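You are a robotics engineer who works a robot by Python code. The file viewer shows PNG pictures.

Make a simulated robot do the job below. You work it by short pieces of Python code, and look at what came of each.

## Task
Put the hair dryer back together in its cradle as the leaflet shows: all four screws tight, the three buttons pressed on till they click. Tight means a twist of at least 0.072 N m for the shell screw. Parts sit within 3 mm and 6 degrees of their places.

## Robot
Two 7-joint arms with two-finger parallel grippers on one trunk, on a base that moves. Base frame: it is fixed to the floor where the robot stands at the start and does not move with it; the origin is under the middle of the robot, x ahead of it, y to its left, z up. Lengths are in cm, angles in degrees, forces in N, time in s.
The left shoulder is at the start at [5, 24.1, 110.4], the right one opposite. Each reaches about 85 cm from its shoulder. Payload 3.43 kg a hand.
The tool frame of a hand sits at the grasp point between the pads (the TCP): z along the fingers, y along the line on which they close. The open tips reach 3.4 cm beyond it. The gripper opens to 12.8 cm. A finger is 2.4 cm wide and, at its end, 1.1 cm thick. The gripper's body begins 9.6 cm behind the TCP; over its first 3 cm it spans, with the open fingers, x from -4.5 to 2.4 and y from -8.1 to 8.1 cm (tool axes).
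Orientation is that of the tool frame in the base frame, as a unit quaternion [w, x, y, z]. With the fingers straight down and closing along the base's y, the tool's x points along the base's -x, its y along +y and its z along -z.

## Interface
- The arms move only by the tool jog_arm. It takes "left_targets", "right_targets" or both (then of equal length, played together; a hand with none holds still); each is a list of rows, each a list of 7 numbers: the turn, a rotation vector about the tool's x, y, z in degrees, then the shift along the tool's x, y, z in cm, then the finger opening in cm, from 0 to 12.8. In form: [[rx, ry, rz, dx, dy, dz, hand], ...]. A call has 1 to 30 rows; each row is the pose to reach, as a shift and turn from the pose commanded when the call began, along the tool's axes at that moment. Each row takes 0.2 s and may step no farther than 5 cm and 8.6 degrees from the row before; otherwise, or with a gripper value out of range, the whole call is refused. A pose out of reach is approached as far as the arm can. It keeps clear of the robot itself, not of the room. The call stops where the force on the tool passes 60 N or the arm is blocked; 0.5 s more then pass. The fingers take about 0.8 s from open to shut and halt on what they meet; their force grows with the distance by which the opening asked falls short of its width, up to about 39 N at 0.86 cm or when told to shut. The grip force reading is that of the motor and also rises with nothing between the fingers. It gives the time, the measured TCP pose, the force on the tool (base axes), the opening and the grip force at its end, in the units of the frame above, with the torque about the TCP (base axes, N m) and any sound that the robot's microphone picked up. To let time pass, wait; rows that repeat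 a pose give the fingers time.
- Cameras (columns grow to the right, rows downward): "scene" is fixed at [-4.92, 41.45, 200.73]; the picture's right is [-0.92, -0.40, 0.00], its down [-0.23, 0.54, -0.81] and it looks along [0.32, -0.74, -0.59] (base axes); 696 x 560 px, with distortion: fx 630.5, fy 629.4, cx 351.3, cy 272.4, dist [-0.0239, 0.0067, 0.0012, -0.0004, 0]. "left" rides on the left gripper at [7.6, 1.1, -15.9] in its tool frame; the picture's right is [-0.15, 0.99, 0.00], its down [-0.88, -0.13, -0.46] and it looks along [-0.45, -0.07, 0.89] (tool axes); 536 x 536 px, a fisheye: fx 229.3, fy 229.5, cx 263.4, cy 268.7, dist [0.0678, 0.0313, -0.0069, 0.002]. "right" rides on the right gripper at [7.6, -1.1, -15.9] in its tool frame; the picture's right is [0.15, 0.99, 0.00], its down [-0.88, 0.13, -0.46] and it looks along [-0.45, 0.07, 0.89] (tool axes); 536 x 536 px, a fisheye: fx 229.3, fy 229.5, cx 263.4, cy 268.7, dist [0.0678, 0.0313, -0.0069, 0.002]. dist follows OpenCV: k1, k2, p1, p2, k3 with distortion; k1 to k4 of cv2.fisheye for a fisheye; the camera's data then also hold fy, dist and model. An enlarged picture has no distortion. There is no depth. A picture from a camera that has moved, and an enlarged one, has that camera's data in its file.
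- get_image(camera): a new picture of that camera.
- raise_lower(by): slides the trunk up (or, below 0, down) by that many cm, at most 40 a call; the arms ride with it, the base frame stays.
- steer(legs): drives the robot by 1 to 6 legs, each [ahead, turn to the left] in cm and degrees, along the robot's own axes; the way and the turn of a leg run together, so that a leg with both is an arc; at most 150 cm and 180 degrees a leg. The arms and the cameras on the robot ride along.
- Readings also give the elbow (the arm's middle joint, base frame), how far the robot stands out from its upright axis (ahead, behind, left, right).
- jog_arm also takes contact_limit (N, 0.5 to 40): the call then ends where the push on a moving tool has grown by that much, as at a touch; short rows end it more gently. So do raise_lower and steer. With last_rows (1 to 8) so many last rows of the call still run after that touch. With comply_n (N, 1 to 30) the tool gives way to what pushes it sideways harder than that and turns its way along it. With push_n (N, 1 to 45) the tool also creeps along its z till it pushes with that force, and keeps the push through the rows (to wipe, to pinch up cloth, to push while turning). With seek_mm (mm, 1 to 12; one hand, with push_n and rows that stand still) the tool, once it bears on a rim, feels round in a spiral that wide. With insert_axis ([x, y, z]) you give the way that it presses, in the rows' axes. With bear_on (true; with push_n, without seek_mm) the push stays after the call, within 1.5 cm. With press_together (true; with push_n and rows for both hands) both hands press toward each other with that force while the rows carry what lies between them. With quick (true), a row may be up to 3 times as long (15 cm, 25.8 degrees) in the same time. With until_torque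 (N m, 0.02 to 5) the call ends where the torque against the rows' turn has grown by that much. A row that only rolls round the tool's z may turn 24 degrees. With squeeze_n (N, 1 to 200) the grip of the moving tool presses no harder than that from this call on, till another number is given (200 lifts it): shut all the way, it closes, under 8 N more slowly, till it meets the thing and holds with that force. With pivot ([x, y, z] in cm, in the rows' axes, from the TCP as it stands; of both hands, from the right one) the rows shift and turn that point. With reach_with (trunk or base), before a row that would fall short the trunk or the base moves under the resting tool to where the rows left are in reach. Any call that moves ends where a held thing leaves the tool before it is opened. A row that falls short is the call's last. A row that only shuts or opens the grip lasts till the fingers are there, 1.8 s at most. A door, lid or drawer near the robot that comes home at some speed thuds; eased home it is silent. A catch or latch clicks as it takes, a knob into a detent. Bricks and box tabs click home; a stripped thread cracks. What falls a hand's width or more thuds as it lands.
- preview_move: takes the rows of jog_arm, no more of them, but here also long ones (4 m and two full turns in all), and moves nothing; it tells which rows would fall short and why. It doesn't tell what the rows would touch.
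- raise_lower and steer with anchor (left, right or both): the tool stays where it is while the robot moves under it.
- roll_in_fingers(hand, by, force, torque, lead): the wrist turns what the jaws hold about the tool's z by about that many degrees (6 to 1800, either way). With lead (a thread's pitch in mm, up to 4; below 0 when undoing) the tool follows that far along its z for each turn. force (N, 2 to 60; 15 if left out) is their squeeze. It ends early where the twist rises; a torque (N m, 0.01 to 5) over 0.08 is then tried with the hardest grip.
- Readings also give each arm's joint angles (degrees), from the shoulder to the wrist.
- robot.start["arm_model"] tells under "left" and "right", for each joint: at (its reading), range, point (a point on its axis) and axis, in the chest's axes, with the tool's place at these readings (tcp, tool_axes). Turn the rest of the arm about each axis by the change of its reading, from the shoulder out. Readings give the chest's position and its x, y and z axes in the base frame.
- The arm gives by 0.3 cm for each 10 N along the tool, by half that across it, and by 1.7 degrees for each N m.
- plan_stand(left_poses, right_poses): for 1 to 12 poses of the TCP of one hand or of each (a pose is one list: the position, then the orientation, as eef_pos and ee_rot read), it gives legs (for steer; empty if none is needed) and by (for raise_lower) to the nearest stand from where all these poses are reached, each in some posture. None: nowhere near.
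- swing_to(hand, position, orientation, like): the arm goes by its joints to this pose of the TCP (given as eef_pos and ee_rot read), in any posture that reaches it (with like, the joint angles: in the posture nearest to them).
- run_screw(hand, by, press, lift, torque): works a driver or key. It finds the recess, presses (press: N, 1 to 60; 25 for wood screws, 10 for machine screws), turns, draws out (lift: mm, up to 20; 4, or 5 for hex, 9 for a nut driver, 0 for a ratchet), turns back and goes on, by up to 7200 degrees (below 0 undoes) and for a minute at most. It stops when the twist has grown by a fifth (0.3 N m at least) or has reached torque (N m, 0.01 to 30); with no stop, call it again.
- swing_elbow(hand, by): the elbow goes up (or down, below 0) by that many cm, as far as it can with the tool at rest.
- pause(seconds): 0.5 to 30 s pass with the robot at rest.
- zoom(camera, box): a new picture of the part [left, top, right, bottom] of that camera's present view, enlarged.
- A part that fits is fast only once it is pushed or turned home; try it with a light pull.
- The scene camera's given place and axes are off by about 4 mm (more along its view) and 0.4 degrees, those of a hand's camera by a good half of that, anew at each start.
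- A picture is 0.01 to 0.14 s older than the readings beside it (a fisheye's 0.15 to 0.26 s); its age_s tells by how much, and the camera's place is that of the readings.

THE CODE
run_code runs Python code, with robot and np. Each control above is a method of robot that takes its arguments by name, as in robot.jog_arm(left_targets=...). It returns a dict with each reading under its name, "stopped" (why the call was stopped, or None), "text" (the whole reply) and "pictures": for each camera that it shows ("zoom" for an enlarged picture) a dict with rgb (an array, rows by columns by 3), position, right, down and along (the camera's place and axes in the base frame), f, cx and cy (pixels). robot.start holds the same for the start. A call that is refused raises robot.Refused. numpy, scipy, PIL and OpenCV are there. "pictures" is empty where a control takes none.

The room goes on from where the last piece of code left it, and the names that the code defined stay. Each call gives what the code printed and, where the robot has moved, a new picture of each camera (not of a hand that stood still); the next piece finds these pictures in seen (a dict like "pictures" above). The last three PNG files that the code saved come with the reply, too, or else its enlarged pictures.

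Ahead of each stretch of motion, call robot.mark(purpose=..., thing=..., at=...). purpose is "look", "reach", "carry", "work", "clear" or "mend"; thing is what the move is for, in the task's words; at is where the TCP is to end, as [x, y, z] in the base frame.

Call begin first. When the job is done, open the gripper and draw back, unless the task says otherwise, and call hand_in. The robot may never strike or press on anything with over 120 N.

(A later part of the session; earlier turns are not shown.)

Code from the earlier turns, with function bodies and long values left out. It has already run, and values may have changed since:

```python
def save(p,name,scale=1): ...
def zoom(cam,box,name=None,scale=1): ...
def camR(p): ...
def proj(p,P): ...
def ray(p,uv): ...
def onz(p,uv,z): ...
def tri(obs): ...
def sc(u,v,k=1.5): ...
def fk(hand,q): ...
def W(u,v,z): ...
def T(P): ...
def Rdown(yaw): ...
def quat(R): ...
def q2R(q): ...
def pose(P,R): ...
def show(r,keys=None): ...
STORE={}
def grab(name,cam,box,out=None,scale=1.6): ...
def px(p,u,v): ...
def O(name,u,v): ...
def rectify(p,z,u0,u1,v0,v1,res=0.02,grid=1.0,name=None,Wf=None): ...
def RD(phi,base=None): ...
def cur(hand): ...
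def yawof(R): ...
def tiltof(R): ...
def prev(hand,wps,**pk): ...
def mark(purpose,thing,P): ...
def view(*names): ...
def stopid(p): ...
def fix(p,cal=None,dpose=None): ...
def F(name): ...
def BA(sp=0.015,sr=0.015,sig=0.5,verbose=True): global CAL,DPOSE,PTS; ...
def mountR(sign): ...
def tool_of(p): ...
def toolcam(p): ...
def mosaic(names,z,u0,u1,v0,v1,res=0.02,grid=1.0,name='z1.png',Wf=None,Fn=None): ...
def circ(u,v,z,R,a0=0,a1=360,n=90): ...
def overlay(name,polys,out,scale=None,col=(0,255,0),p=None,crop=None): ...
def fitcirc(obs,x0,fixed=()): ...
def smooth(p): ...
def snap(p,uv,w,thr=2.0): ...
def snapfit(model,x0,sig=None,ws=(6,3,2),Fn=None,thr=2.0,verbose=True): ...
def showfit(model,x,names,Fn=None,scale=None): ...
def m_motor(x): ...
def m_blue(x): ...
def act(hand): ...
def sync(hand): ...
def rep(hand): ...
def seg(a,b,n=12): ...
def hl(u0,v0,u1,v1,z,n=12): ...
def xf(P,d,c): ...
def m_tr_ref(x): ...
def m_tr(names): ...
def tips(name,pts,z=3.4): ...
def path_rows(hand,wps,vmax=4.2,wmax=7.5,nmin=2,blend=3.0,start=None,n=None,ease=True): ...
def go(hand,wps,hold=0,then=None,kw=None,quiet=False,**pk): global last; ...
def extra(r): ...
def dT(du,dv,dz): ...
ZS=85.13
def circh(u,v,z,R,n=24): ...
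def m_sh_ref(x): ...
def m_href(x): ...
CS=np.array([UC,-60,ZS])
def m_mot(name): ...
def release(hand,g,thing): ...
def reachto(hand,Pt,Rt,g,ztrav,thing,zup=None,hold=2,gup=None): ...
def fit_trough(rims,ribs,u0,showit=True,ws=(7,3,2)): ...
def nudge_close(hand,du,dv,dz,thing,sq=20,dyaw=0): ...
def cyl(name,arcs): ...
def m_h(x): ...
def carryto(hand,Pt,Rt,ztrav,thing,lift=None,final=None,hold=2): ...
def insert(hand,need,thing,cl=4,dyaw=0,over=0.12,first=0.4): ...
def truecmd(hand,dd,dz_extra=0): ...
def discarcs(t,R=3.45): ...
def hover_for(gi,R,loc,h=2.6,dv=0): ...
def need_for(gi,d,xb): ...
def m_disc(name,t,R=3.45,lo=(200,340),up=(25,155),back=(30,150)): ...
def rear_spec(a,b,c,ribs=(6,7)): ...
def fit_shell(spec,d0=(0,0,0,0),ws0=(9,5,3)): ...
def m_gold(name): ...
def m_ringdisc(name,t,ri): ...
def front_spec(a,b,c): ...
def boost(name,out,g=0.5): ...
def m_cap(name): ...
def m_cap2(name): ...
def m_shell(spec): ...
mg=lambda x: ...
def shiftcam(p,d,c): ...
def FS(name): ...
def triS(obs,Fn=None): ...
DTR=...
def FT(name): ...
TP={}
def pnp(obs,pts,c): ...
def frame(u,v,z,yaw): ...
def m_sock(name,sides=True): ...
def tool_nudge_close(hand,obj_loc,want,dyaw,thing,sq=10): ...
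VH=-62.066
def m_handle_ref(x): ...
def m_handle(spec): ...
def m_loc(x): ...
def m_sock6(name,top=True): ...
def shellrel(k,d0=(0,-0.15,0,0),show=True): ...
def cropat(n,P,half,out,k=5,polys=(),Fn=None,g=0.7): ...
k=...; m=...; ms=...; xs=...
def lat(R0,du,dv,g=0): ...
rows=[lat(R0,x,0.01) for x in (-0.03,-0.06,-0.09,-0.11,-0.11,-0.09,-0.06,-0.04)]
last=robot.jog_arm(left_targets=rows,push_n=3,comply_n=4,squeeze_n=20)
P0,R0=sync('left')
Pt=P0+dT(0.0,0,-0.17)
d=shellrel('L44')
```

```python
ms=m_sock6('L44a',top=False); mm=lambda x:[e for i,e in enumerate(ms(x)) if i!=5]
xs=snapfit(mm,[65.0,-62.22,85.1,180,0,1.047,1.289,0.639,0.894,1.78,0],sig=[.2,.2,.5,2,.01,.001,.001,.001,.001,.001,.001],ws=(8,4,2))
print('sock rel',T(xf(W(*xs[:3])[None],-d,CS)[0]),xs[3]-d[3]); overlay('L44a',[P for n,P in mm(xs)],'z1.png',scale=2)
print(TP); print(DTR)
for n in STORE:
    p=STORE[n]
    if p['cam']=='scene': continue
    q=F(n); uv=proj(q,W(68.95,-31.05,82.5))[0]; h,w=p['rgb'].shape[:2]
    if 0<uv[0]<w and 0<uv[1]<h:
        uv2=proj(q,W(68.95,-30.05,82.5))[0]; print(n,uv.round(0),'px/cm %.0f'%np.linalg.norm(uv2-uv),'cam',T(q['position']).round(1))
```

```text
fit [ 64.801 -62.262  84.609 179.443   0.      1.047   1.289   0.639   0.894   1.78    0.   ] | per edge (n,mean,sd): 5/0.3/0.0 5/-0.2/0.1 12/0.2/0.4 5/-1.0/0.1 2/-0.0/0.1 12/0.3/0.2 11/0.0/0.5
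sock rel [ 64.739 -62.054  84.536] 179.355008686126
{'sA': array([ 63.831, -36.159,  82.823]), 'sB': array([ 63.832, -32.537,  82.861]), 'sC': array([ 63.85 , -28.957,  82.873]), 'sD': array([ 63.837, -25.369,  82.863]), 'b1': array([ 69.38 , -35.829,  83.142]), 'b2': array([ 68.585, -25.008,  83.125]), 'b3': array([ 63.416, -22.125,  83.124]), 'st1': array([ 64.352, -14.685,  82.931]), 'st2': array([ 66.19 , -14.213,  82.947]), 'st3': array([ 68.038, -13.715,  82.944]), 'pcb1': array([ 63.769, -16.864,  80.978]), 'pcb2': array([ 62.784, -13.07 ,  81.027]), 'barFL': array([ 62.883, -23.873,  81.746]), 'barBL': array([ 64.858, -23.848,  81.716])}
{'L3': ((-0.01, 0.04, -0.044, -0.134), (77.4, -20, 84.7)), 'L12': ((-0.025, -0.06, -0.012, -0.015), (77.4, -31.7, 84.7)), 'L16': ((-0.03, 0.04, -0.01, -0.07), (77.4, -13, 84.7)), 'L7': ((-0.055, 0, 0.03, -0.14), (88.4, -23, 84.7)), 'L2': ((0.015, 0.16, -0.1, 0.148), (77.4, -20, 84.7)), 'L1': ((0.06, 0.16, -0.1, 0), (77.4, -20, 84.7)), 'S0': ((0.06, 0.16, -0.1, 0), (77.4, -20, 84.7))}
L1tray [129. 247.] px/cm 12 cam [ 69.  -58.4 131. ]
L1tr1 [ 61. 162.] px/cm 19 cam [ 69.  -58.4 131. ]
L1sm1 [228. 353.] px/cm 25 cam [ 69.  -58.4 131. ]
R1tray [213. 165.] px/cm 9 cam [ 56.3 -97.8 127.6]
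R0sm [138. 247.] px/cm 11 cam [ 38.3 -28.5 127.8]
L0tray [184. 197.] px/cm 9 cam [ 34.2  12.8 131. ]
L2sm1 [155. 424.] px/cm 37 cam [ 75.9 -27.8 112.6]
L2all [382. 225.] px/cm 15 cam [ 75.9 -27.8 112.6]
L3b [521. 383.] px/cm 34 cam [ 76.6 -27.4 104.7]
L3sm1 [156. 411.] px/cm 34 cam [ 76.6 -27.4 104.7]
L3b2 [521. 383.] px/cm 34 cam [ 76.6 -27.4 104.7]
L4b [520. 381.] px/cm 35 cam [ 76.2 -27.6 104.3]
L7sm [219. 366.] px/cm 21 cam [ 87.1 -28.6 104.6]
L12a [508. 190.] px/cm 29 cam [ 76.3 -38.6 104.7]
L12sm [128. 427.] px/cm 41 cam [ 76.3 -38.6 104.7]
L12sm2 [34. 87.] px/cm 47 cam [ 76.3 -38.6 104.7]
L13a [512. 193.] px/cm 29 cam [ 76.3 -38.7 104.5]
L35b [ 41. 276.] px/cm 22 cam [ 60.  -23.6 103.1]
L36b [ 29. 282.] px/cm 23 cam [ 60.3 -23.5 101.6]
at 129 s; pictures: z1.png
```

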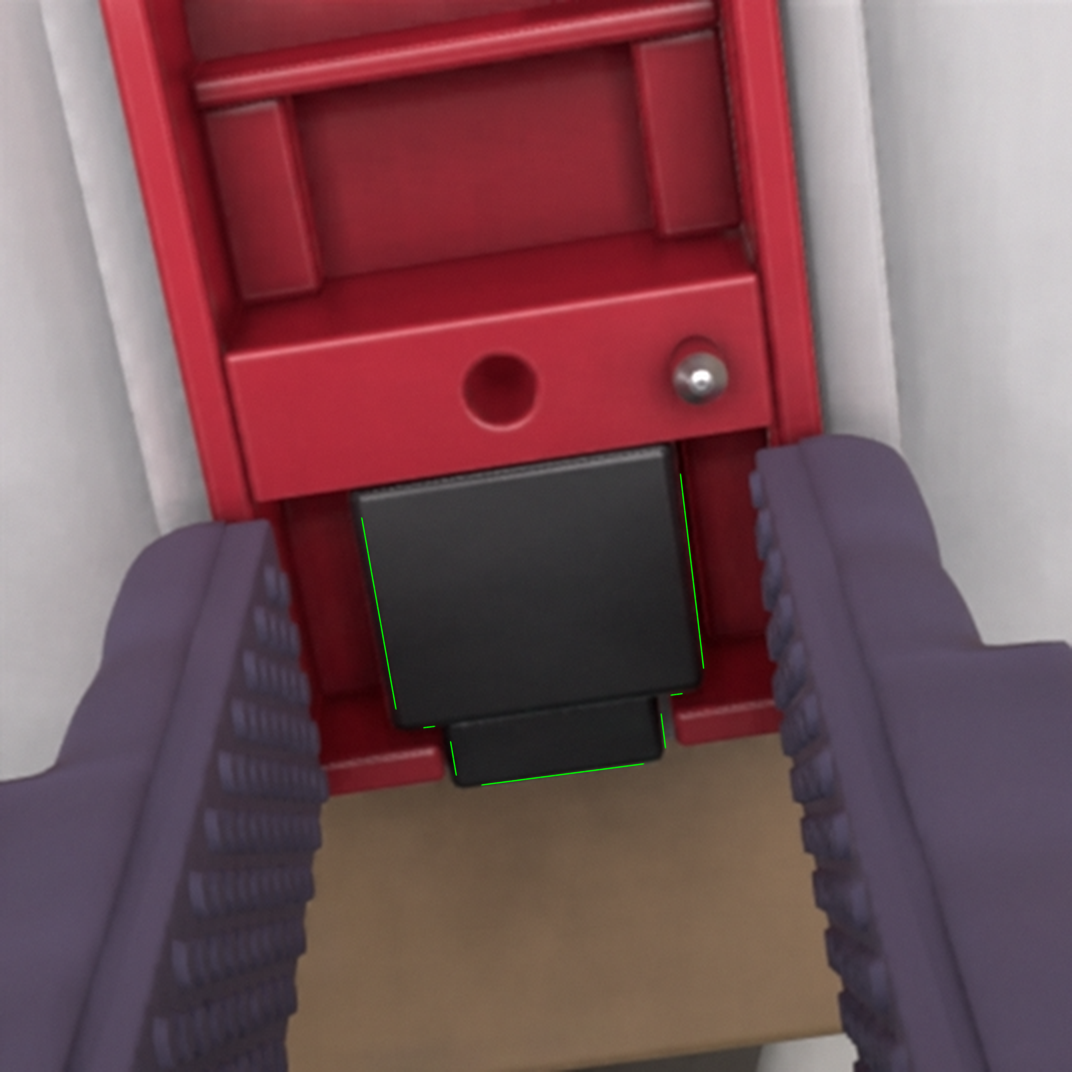

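```python
def boxm(name,edges):
    def m(x):
        u,v,z,yaw,a,b,h=x; f=frame(u,v,z,yaw); e=0.15; L=[]
        for k in edges:
            zz=-h if k[-1]=='b' else 0
            s=1 if k[0]=='+' else -1
            L.append(seg(f(s*a,-b+e,zz),f(s*a,b-e,zz)) if k[1]=='x' else seg(f(-a+e,s*b,zz),f(a-e,s*b,zz)))
        return [(name,P) for P in L]
    return m
xc=[68.95,-31.05,82.55,177,0.75,1.3,1.8]
for i,n in enumerate(['L12sm','L2sm1','L35b']):
    cropat(n,W(68.95,-31.05,82),100,'z%d.png'%(i+1),k=4,polys=[P for _,P in boxm(n,['+x','-x','+y','-y'])(xc)],Fn=FT)
print(T(act('left')[0]))
```

```text
[ 64.969 -62.095  88.526]
at 129 s; pictures: z1.png, z2.png, z3.png
```

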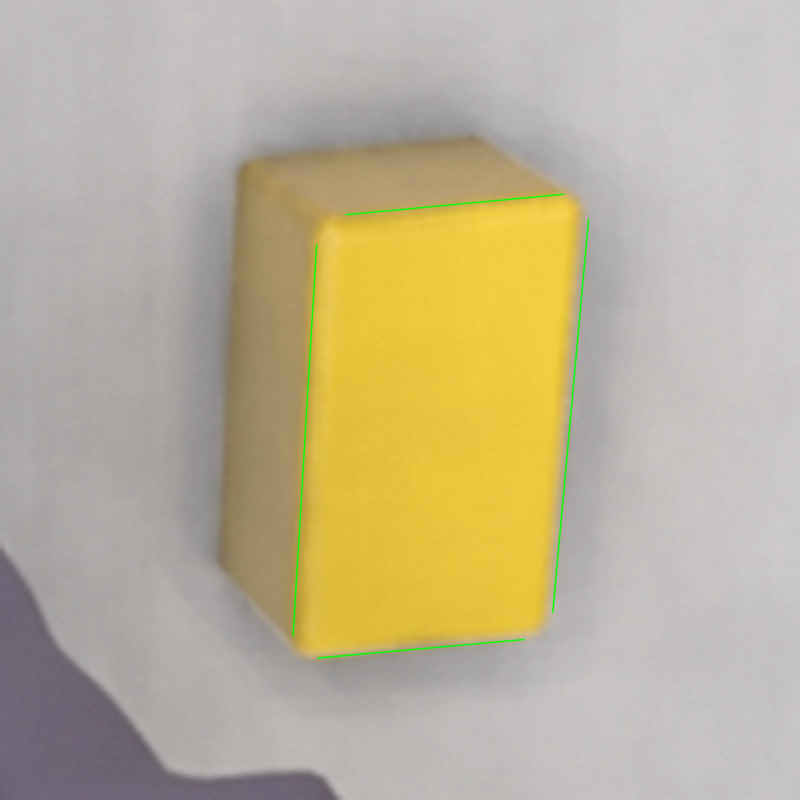

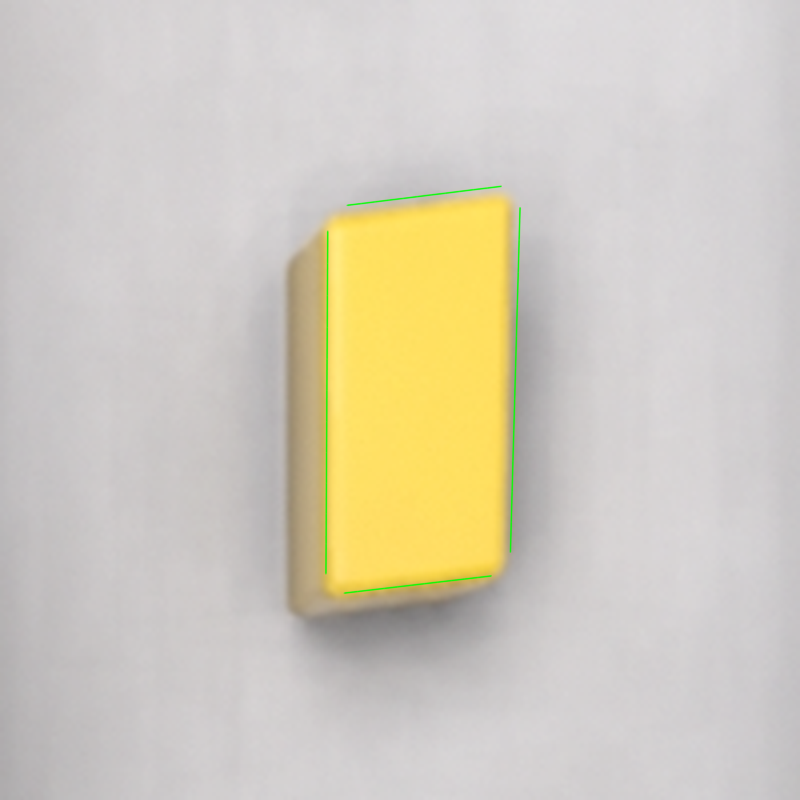

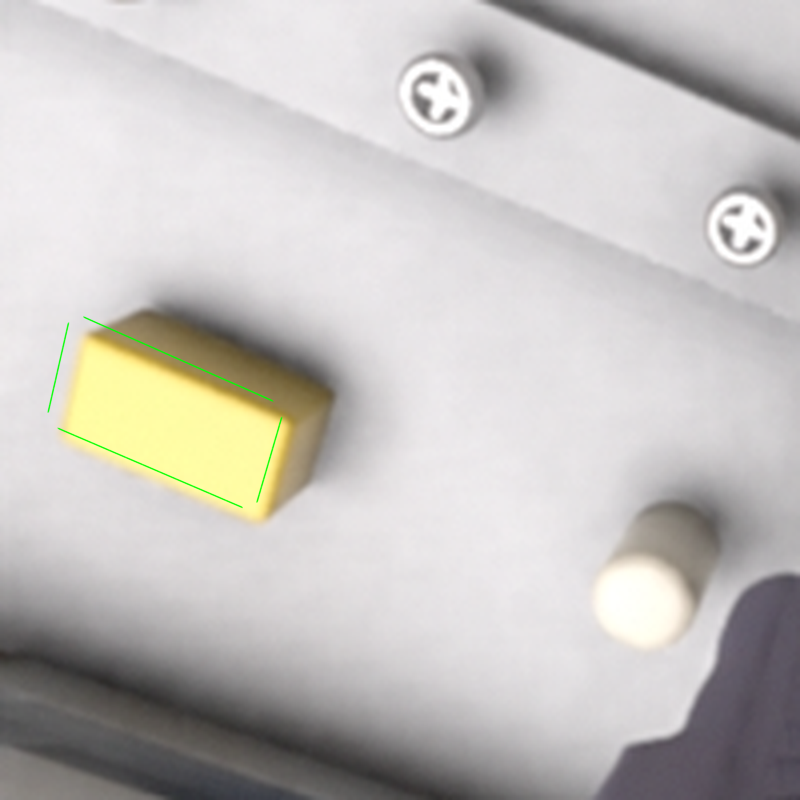

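```python
Rt=RD(177); want=np.array([-0.45,0.12,2.95])
Pg=W(68.97,-31.0,82.55)-Rt@want
Pt=Pg+dT(0,0,0.9); print(T(Pt))
sync('left')
reachto('left',Pt,Rt,3.6,90.3,'capacitor')
grab('L45a','left',[220,195,310,285],'z1.png',2); grab('L45b','left',[150,120,390,330],'z2.png',2)
```

```text
[ 69.426 -30.904  86.4  ]
left t 132.3 stop: None | T [ 69.312 -30.914  86.491] yaw 177.13 tilt [0.03 0.19] | F [ 0.  -0.5  0.2] M [0. 0. 0.] gap 3.63 gf 0.1 | q [113.1, 60.6, -117.8, 125.7, -85.2, 77.8, 59.2] | err [-0.11 -0.01  0.09] read [-0.11  0.11  0.01] chest z 110.59
   > left_mean force: [-0.32, 0.02, 0.0]
   > right_mean force: [-0.04, 0.01, 0.33]
at 132 s; pictures: scene, left, z1.png, z2.png
```

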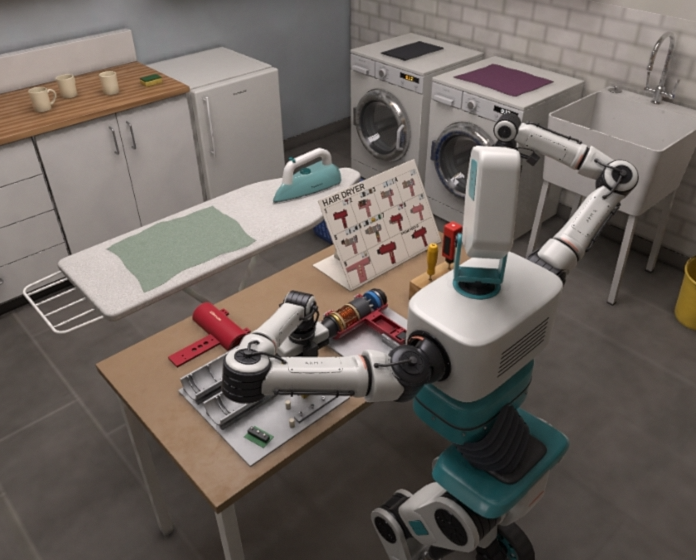

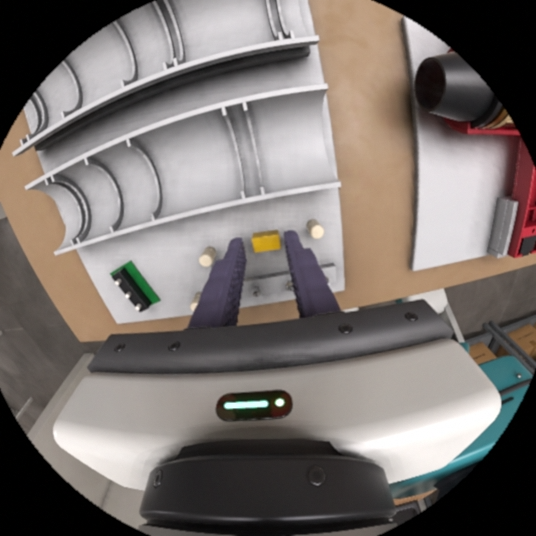

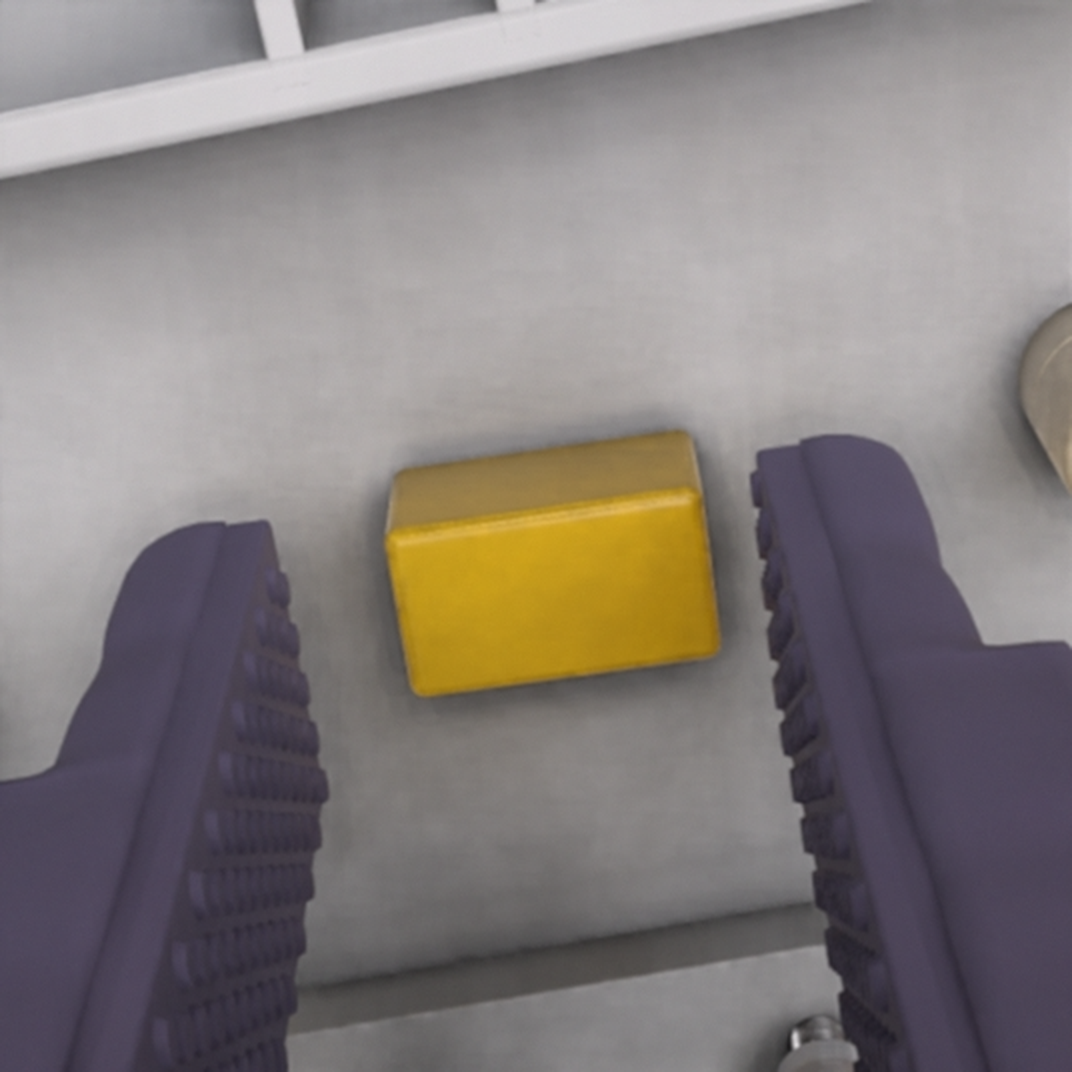

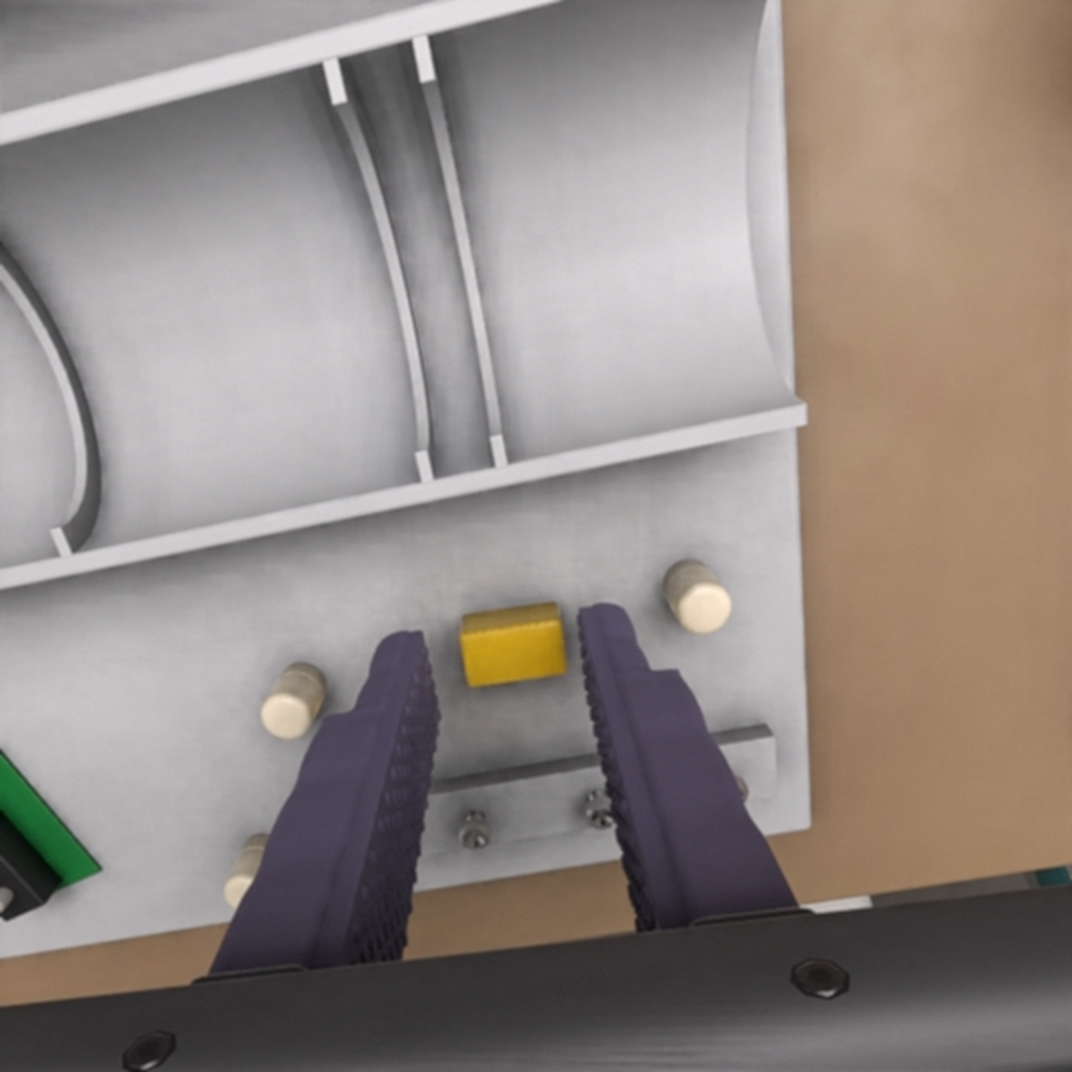

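```python
mb_=boxm('L45a',['+x','+y','-y','-xb'])
xc=snapfit(mb_,[68.97,-31.1,82.55,177,0.74,1.28,1.78],sig=[.3,.3,.01,2,.03,.03,.01],ws=(14,6,3,2))
P,R=tool_of(STORE['L45a']); loc=R.T@(W(*xc[:3])-P); print('loc',loc,'dyaw',xc[3]-yawof(R))
overlay('L45a',[P for _,P in mb_(xc)],'z1.png',scale=2)
grab('L45pcb','left',[95,245,175,325],'z2.png',2)
grab('S45cr','scene',[305,280,420,375],'z3.png',1.6)
```

```text
fit [ 69.068 -31.187  82.55  177.297   0.701   1.286   1.78 ] | per edge (n,mean,sd): 12/0.0/0.3 12/-0.1/0.4 12/-0.0/0.3 12/0.0/0.1
loc [-0.231  0.297  3.94 ] dyaw 0.16335078198940778
at 132 s; pictures: z1.png, z2.png, z3.png
```

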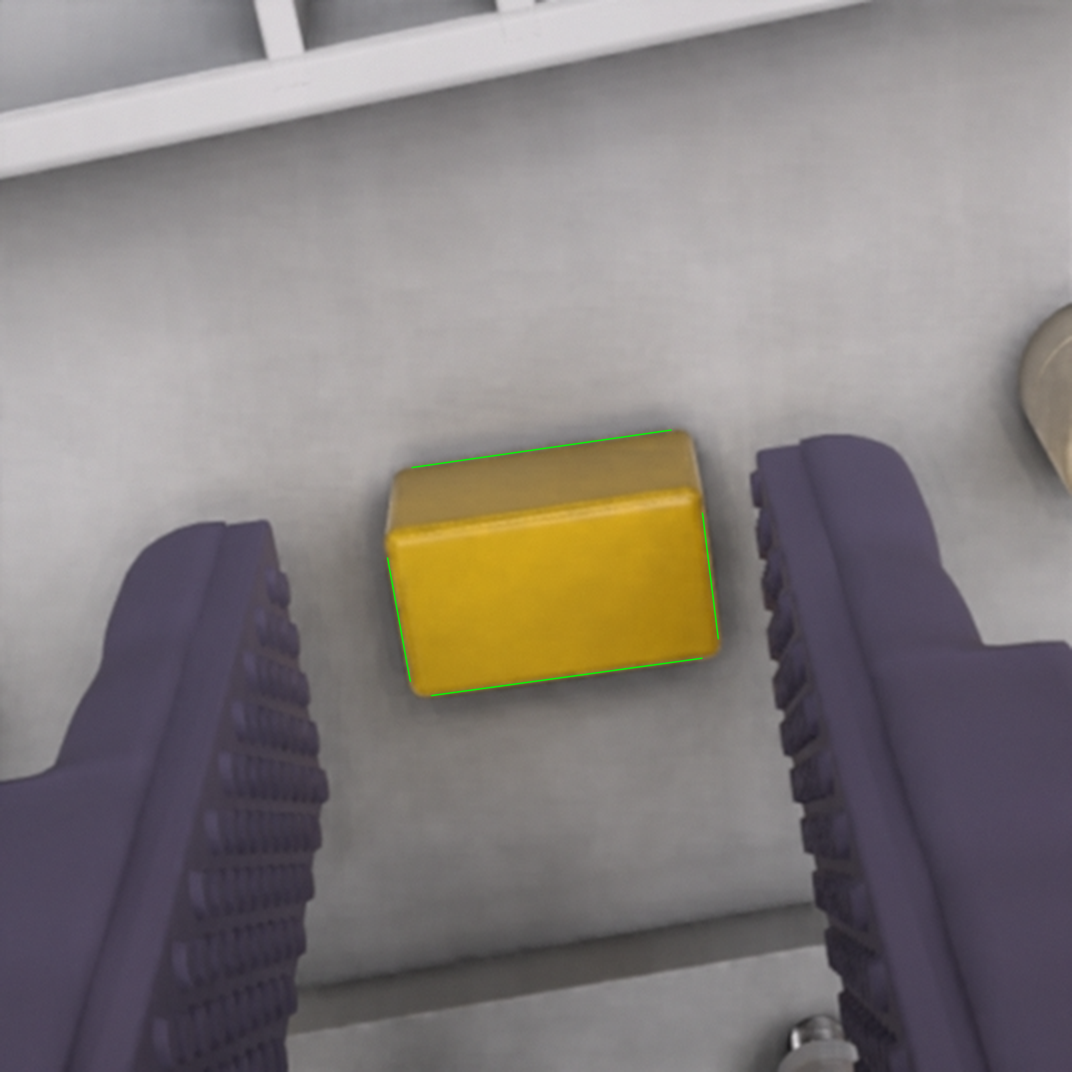

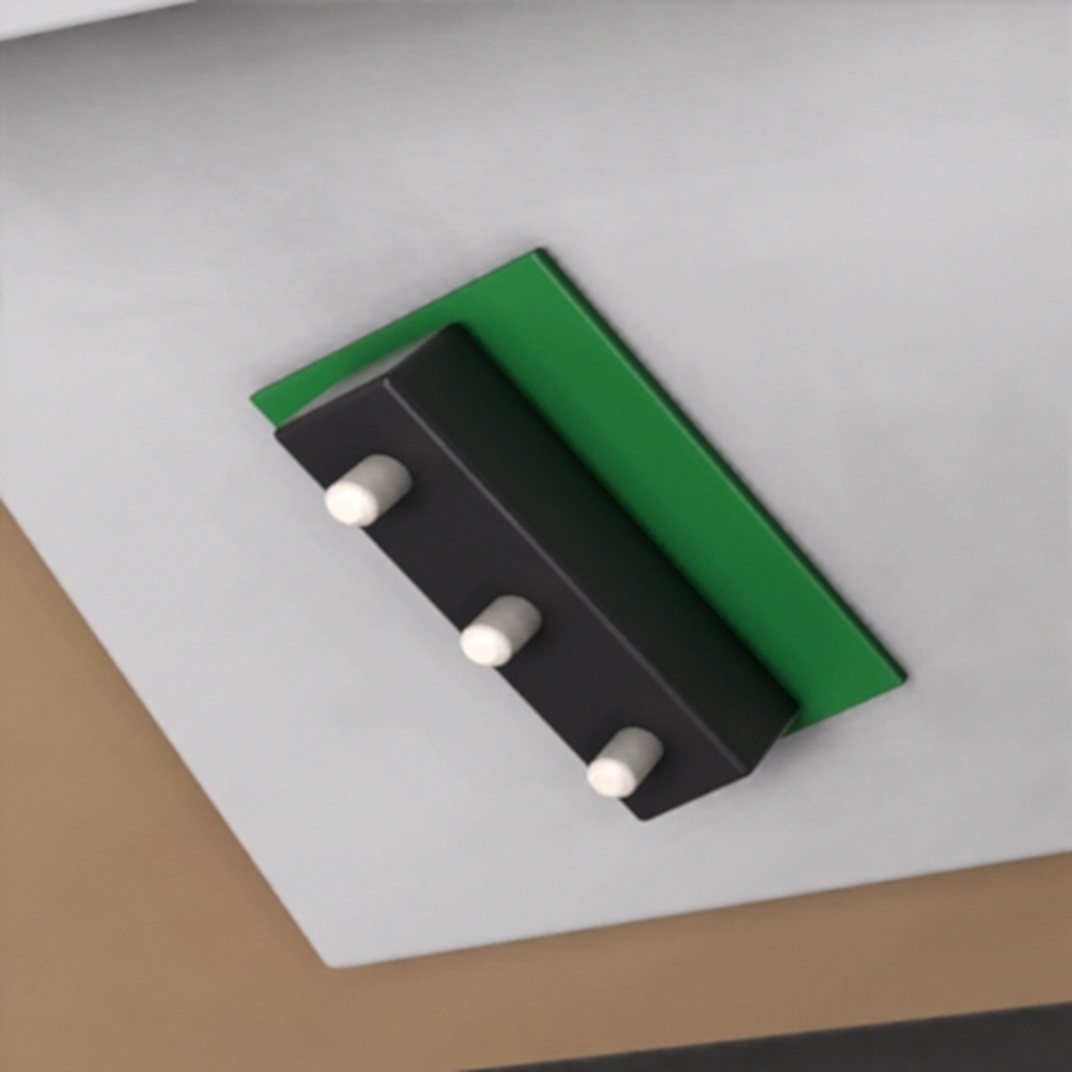

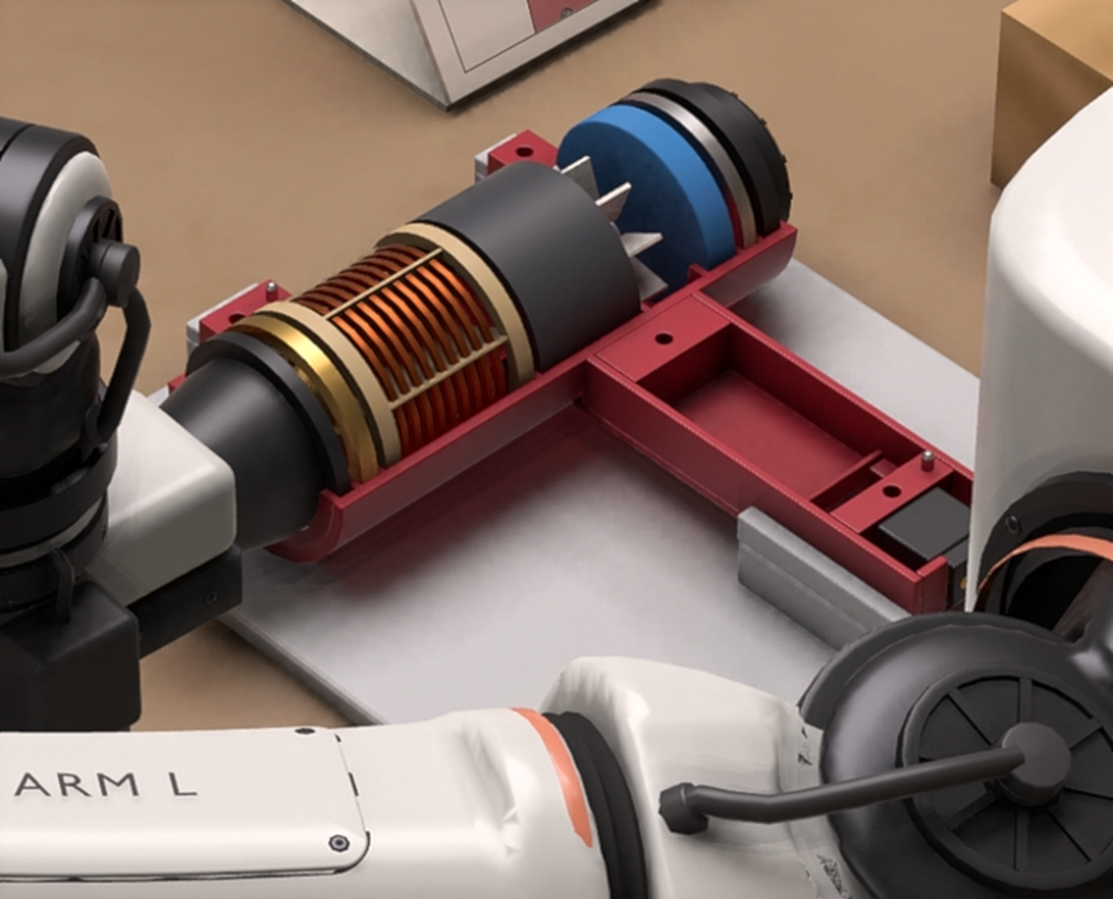

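```python
tool_nudge_close('left',loc,[-0.45,0.12,2.90],0.2,'capacitor',sq=18)
grab('L46a','left',[220,195,310,285],None,2)
P,R=tool_of(STORE['L46a']); mb_=boxm('L46a',['+x','-xb'])
xc2=snapfit(mb_,xc,sig=[.3,.01,.01,2,.001,.001,.001],ws=(14,6,3,2)); loc=R.T@(W(*xc2[:3])-P); print('loc',loc,'dyaw',xc2[3]-yawof(R))
overlay('L46a',[P for _,P in boxm('L46a',['+x','+y','-y','-xb'])(xc2)],'z1.png',scale=2)
```

```text
left t 134.5 stop: None | T [ 69.533 -31.102  85.532] yaw 177.22 tilt [-0.03  0.28] | F [0.  0.  0.5] M [ 0.02 -0.    0.  ] gap 2.53 gf 15.0 | q [111.7, 59.8, -118.2, 124.9, -86.4, 76.6, 59.4] | err [ 0.01 -0.    0.08] read [ 0.02 -0.13 -0.08] chest z 110.59
   > left_mean force: [0.29, 0.15, 0.32]
   > right_mean force: [0.0, -0.04, 0.21]
fit [ 68.94  -31.187  82.549 177.925   0.693   1.286   1.78 ] | per edge (n,mean,sd): 12/0.2/0.3 12/-0.1/0.4
loc [-0.586  0.128  2.983] dyaw 0.7017040630946099
at 135 s; pictures: scene, left, z1.png
```

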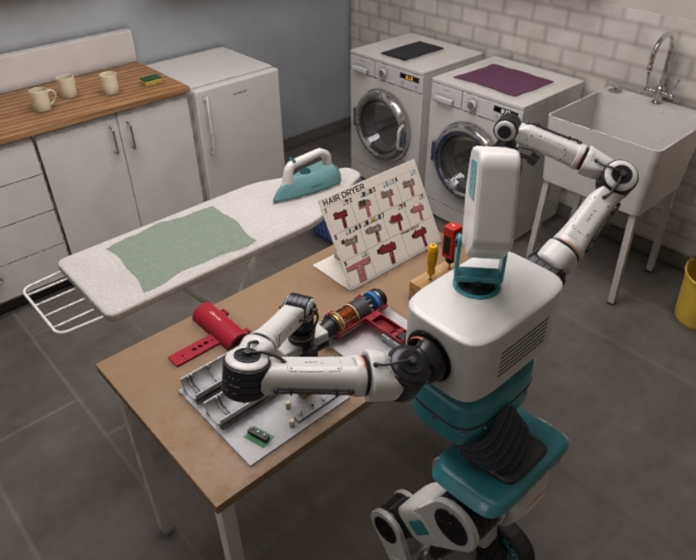

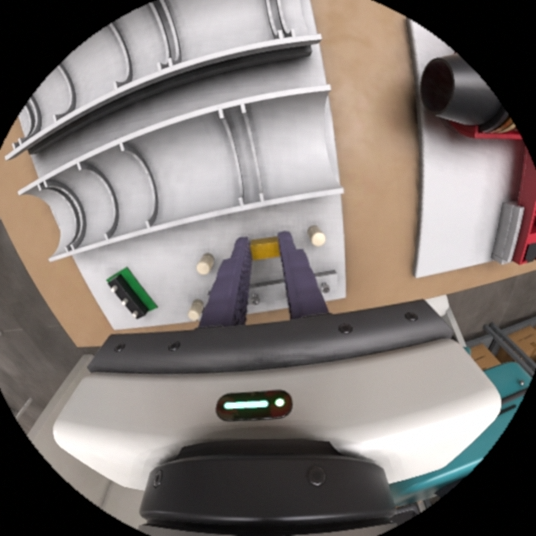

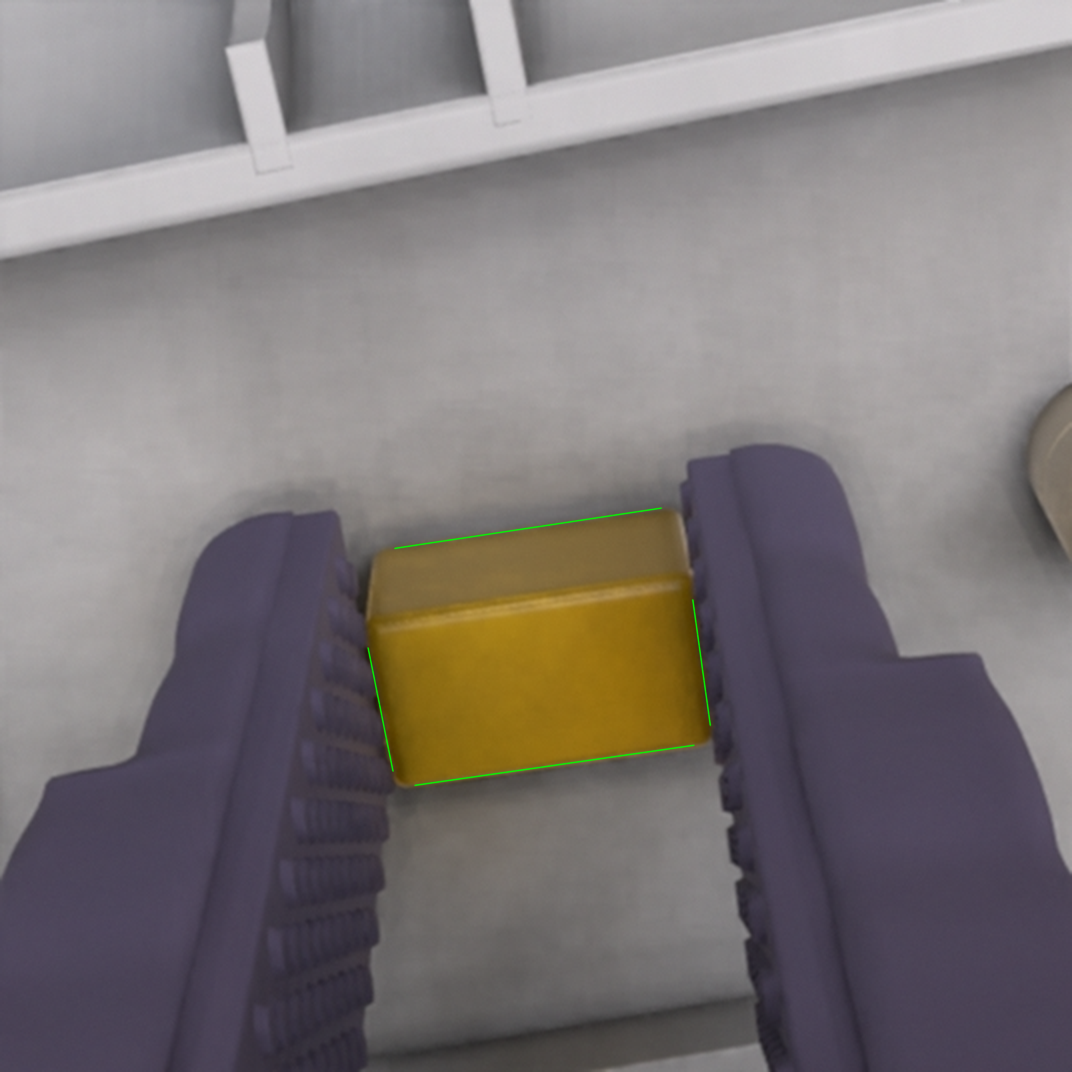

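```python
Rt=RD(179.5); Pt=W(68.36,-62.23,86.27)-Rt@loc; print(T(Pt))
sync('left')
carryto('left',Pt,Rt,91.2,'capacitor',lift=1.0)
def shellrel(k,d0=(0,-0.15,0.05,0),ia=['H1',('V',2.40,69.8,71.5),('V',-2.40,69.8,71.5)],ib=['H2', ('V', 2.40, 71.5, 76.5), ('V', -2.40, 71.5, 76.5)],ic=['H3'],ws=(14,6,3,2)):
    grab(k+'a','left',[220,195,310,285],None,2); grab(k+'b','left',[190,90,340,290],None,2);grab(k+'c','left',[140,20,380,200],None,1.6)
    spec={k+'a': ia, k+'b': ib, k+'c': ic}
    m=m_handle(spec); d=snapfit(m,d0,sig=[.3,.3,.3,.3],ws=ws)
    Pk,Rk=tool_of(STORE[k+'a']); print(k,'TCP rel shell',T(xf(Pk[None],-d,CS)[0]))
    return d,m
d,m=shellrel('L47',ia=[('V',2.40,69.8,71.5),('V',-2.40,69.8,71.5)],ic=['H3','H4'])
showfit(m,d,['L47a','L47b','L47c'])
```

```text
[ 68.947 -62.107  89.253]
left t 137.6 stop: None | T [ 69.017 -61.9    89.206] yaw 179.44 tilt [ 0.16 -0.15] | F [-0.3  0.4 -0.3] M [0.01 0.   0.03] gap 2.53 gf 14.9 | q [109.8, 2.1, -105.1, 97.6, -71.6, 73.9, 89.8] | err [ 0.07  0.21 -0.05] read [ 0.   -0.21 -0.01] chest z 110.48
   > left_mean force: [-0.06, 0.08, -0.45]
   > right_mean force: [-0.08, -0.31, 0.31]
fit [-0.001 -0.005  0.017  0.111] | per edge (n,mean,sd): 24/-0.3/0.3 24/0.1/0.1 24/0.2/0.5 12/-1.3/0.1 12/0.4/0.3 12/-0.3/0.3 10/0.3/0.2
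L47 TCP rel shell [ 69.014 -61.872  89.188]
at 138 s; pictures: scene, left, z1.png, z2.png, z3.png
```

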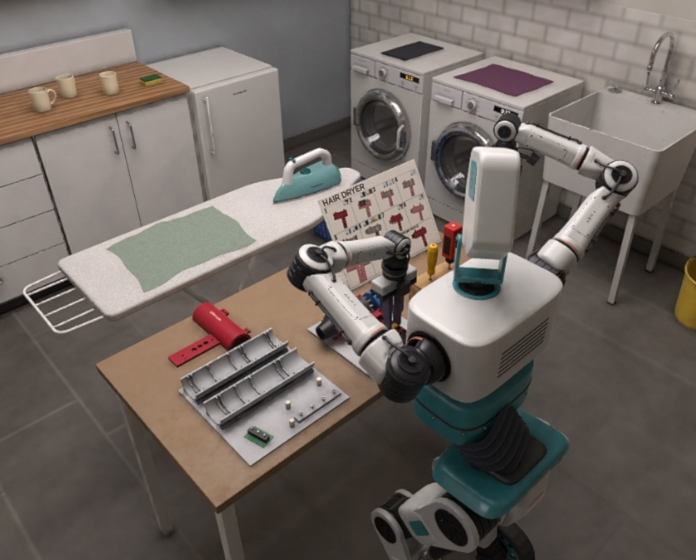

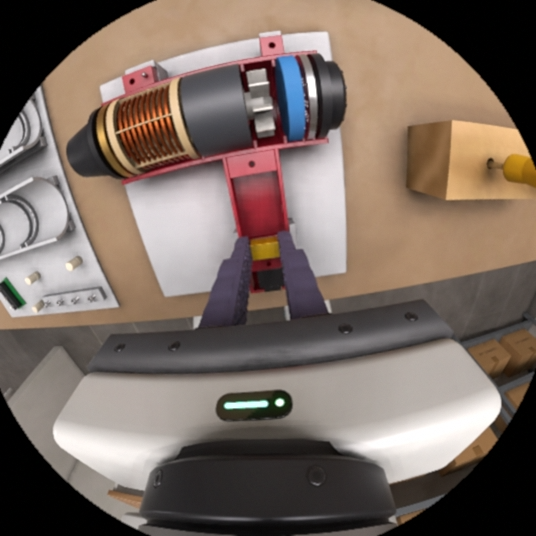

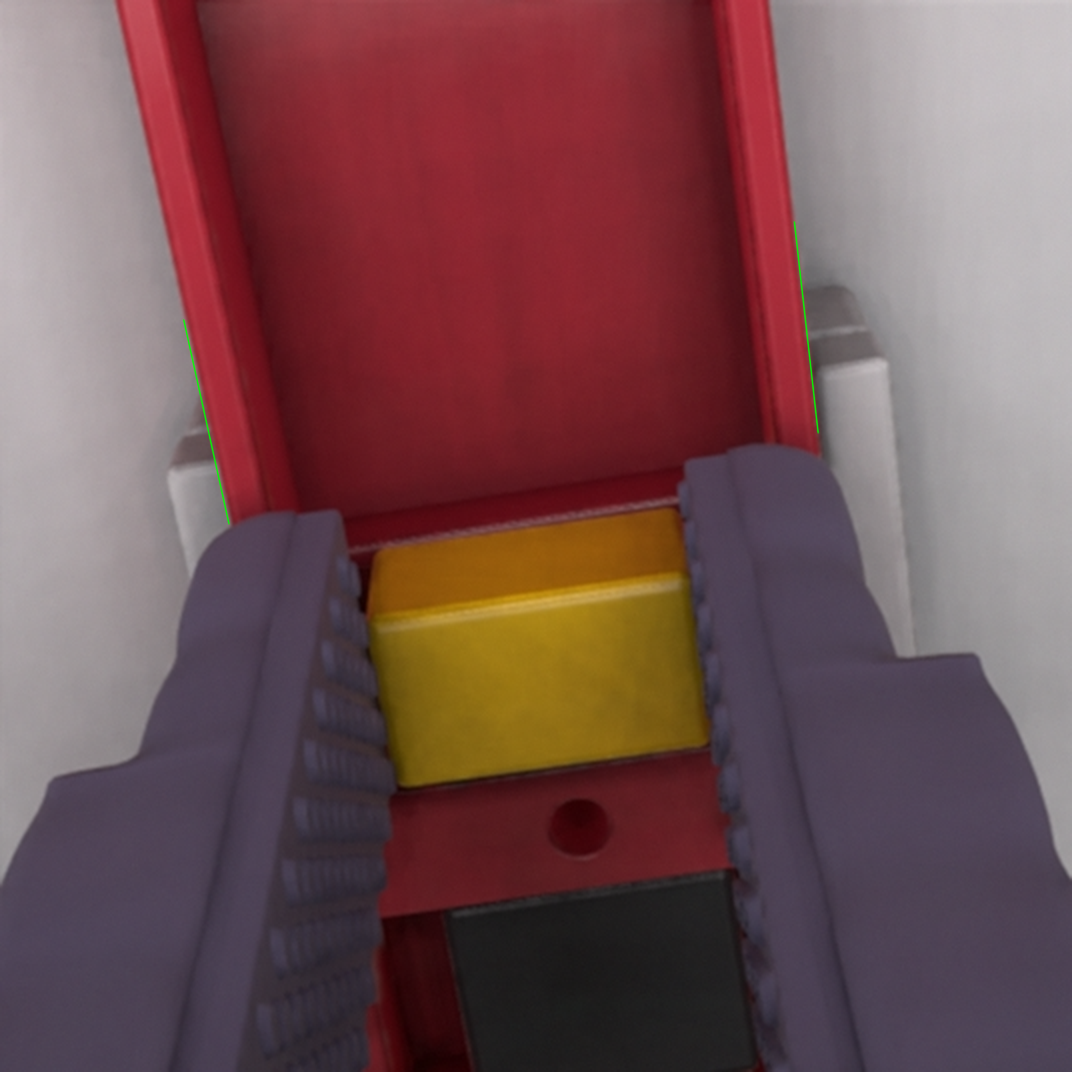

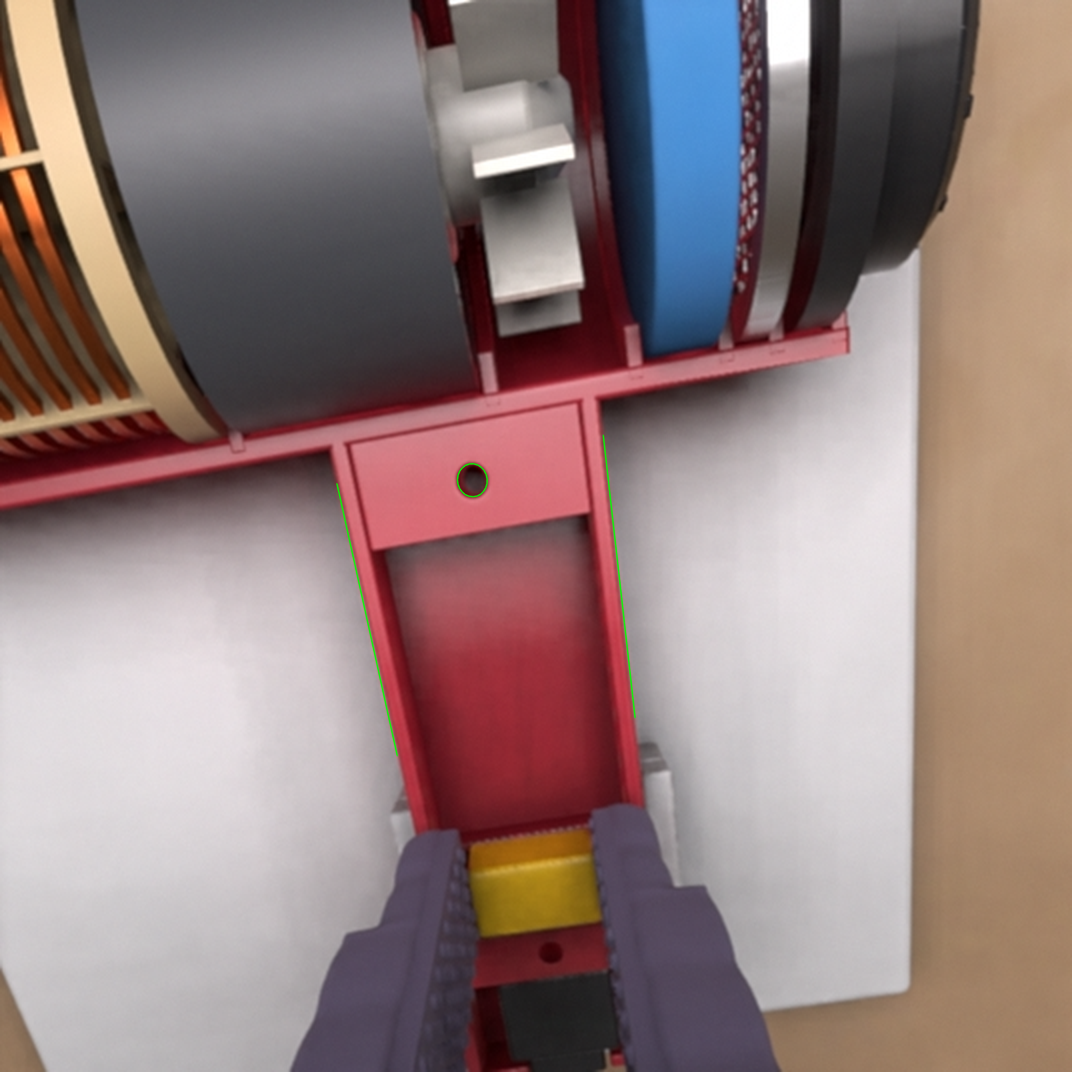

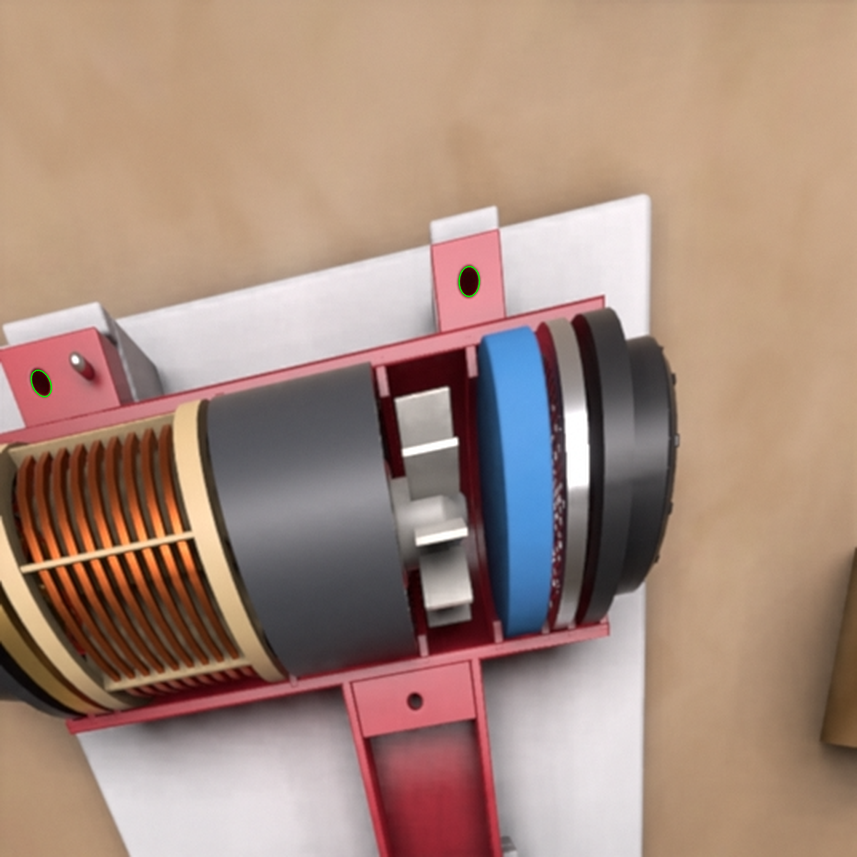

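```python
def capfit(k,d0):
    spec={k+'a':['H1',('U',66.046,1.1),('V',2.40,69.8,71.5),('V',-2.40,69.8,71.5)],k+'b':['H2',('V',2.40,71.5,76.5),('V',-2.40,71.5,76.5),('U',75.306,1.8)],k+'c':['H3','H4']}
    m=m_handle(spec); d=snapfit(m,d0,sig=[.3,.3,.3,.3],ws=(6,3,2))
    P,R=tool_of(STORE[k+'a']); c=T(P+R@loc); mb_=boxm(k+'a',['+x','-xb','+y','-y'])
    x=snapfit(mb_,[c[0],c[1],c[2],yawof(R)+0.5,0.70,1.286,1.78],sig=[.3,.3,.001,2,.001,.001,.001],ws=(4,3,2))
    rel=T(xf(W(*x[:3])[None],-d,CS)[0]); print('cap rel shell',rel,'yaw',x[3]-d[3],'loc',R.T@(W(*x[:3])-P),'TCP rel',T(xf(P[None],-d,CS)[0]))
    ex=[xf(hl(uu,VH-1.3,uu,VH+1.3,84.0),d,CS) for uu in (69.1,)]
    overlay(k+'a',[Q for n,Q in m(d) if n==k+'a']+[Q for _,Q in mb_(x)]+ex,'z1.png',scale=2)
    return d,x,rel
d,x,rel=capfit('L47',d)
```

```text
fit [-0.    -0.004  0.022  0.111] | per edge (n,mean,sd): 24/0.0/0.6 24/-0.3/0.3 24/0.1/0.1 24/0.3/0.4 12/-0.4/0.2 12/-1.4/0.1 12/0.4/0.3 11/-0.3/0.2 10/0.3/0.2 12/-0.4/0.0
fit [ 68.436 -62.031  86.221 179.956   0.7     1.265   1.78 ] | per edge (n,mean,sd): 12/-0.1/0.2 12/0.0/0.2 12/-0.1/0.4 12/0.0/0.5
cap rel shell [ 68.433 -62.002  86.2  ] yaw 179.84543661372493 loc [-0.588  0.129  2.983] TCP rel [ 69.014 -61.872  89.184]
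at 138 s; pictures: z1.png
```

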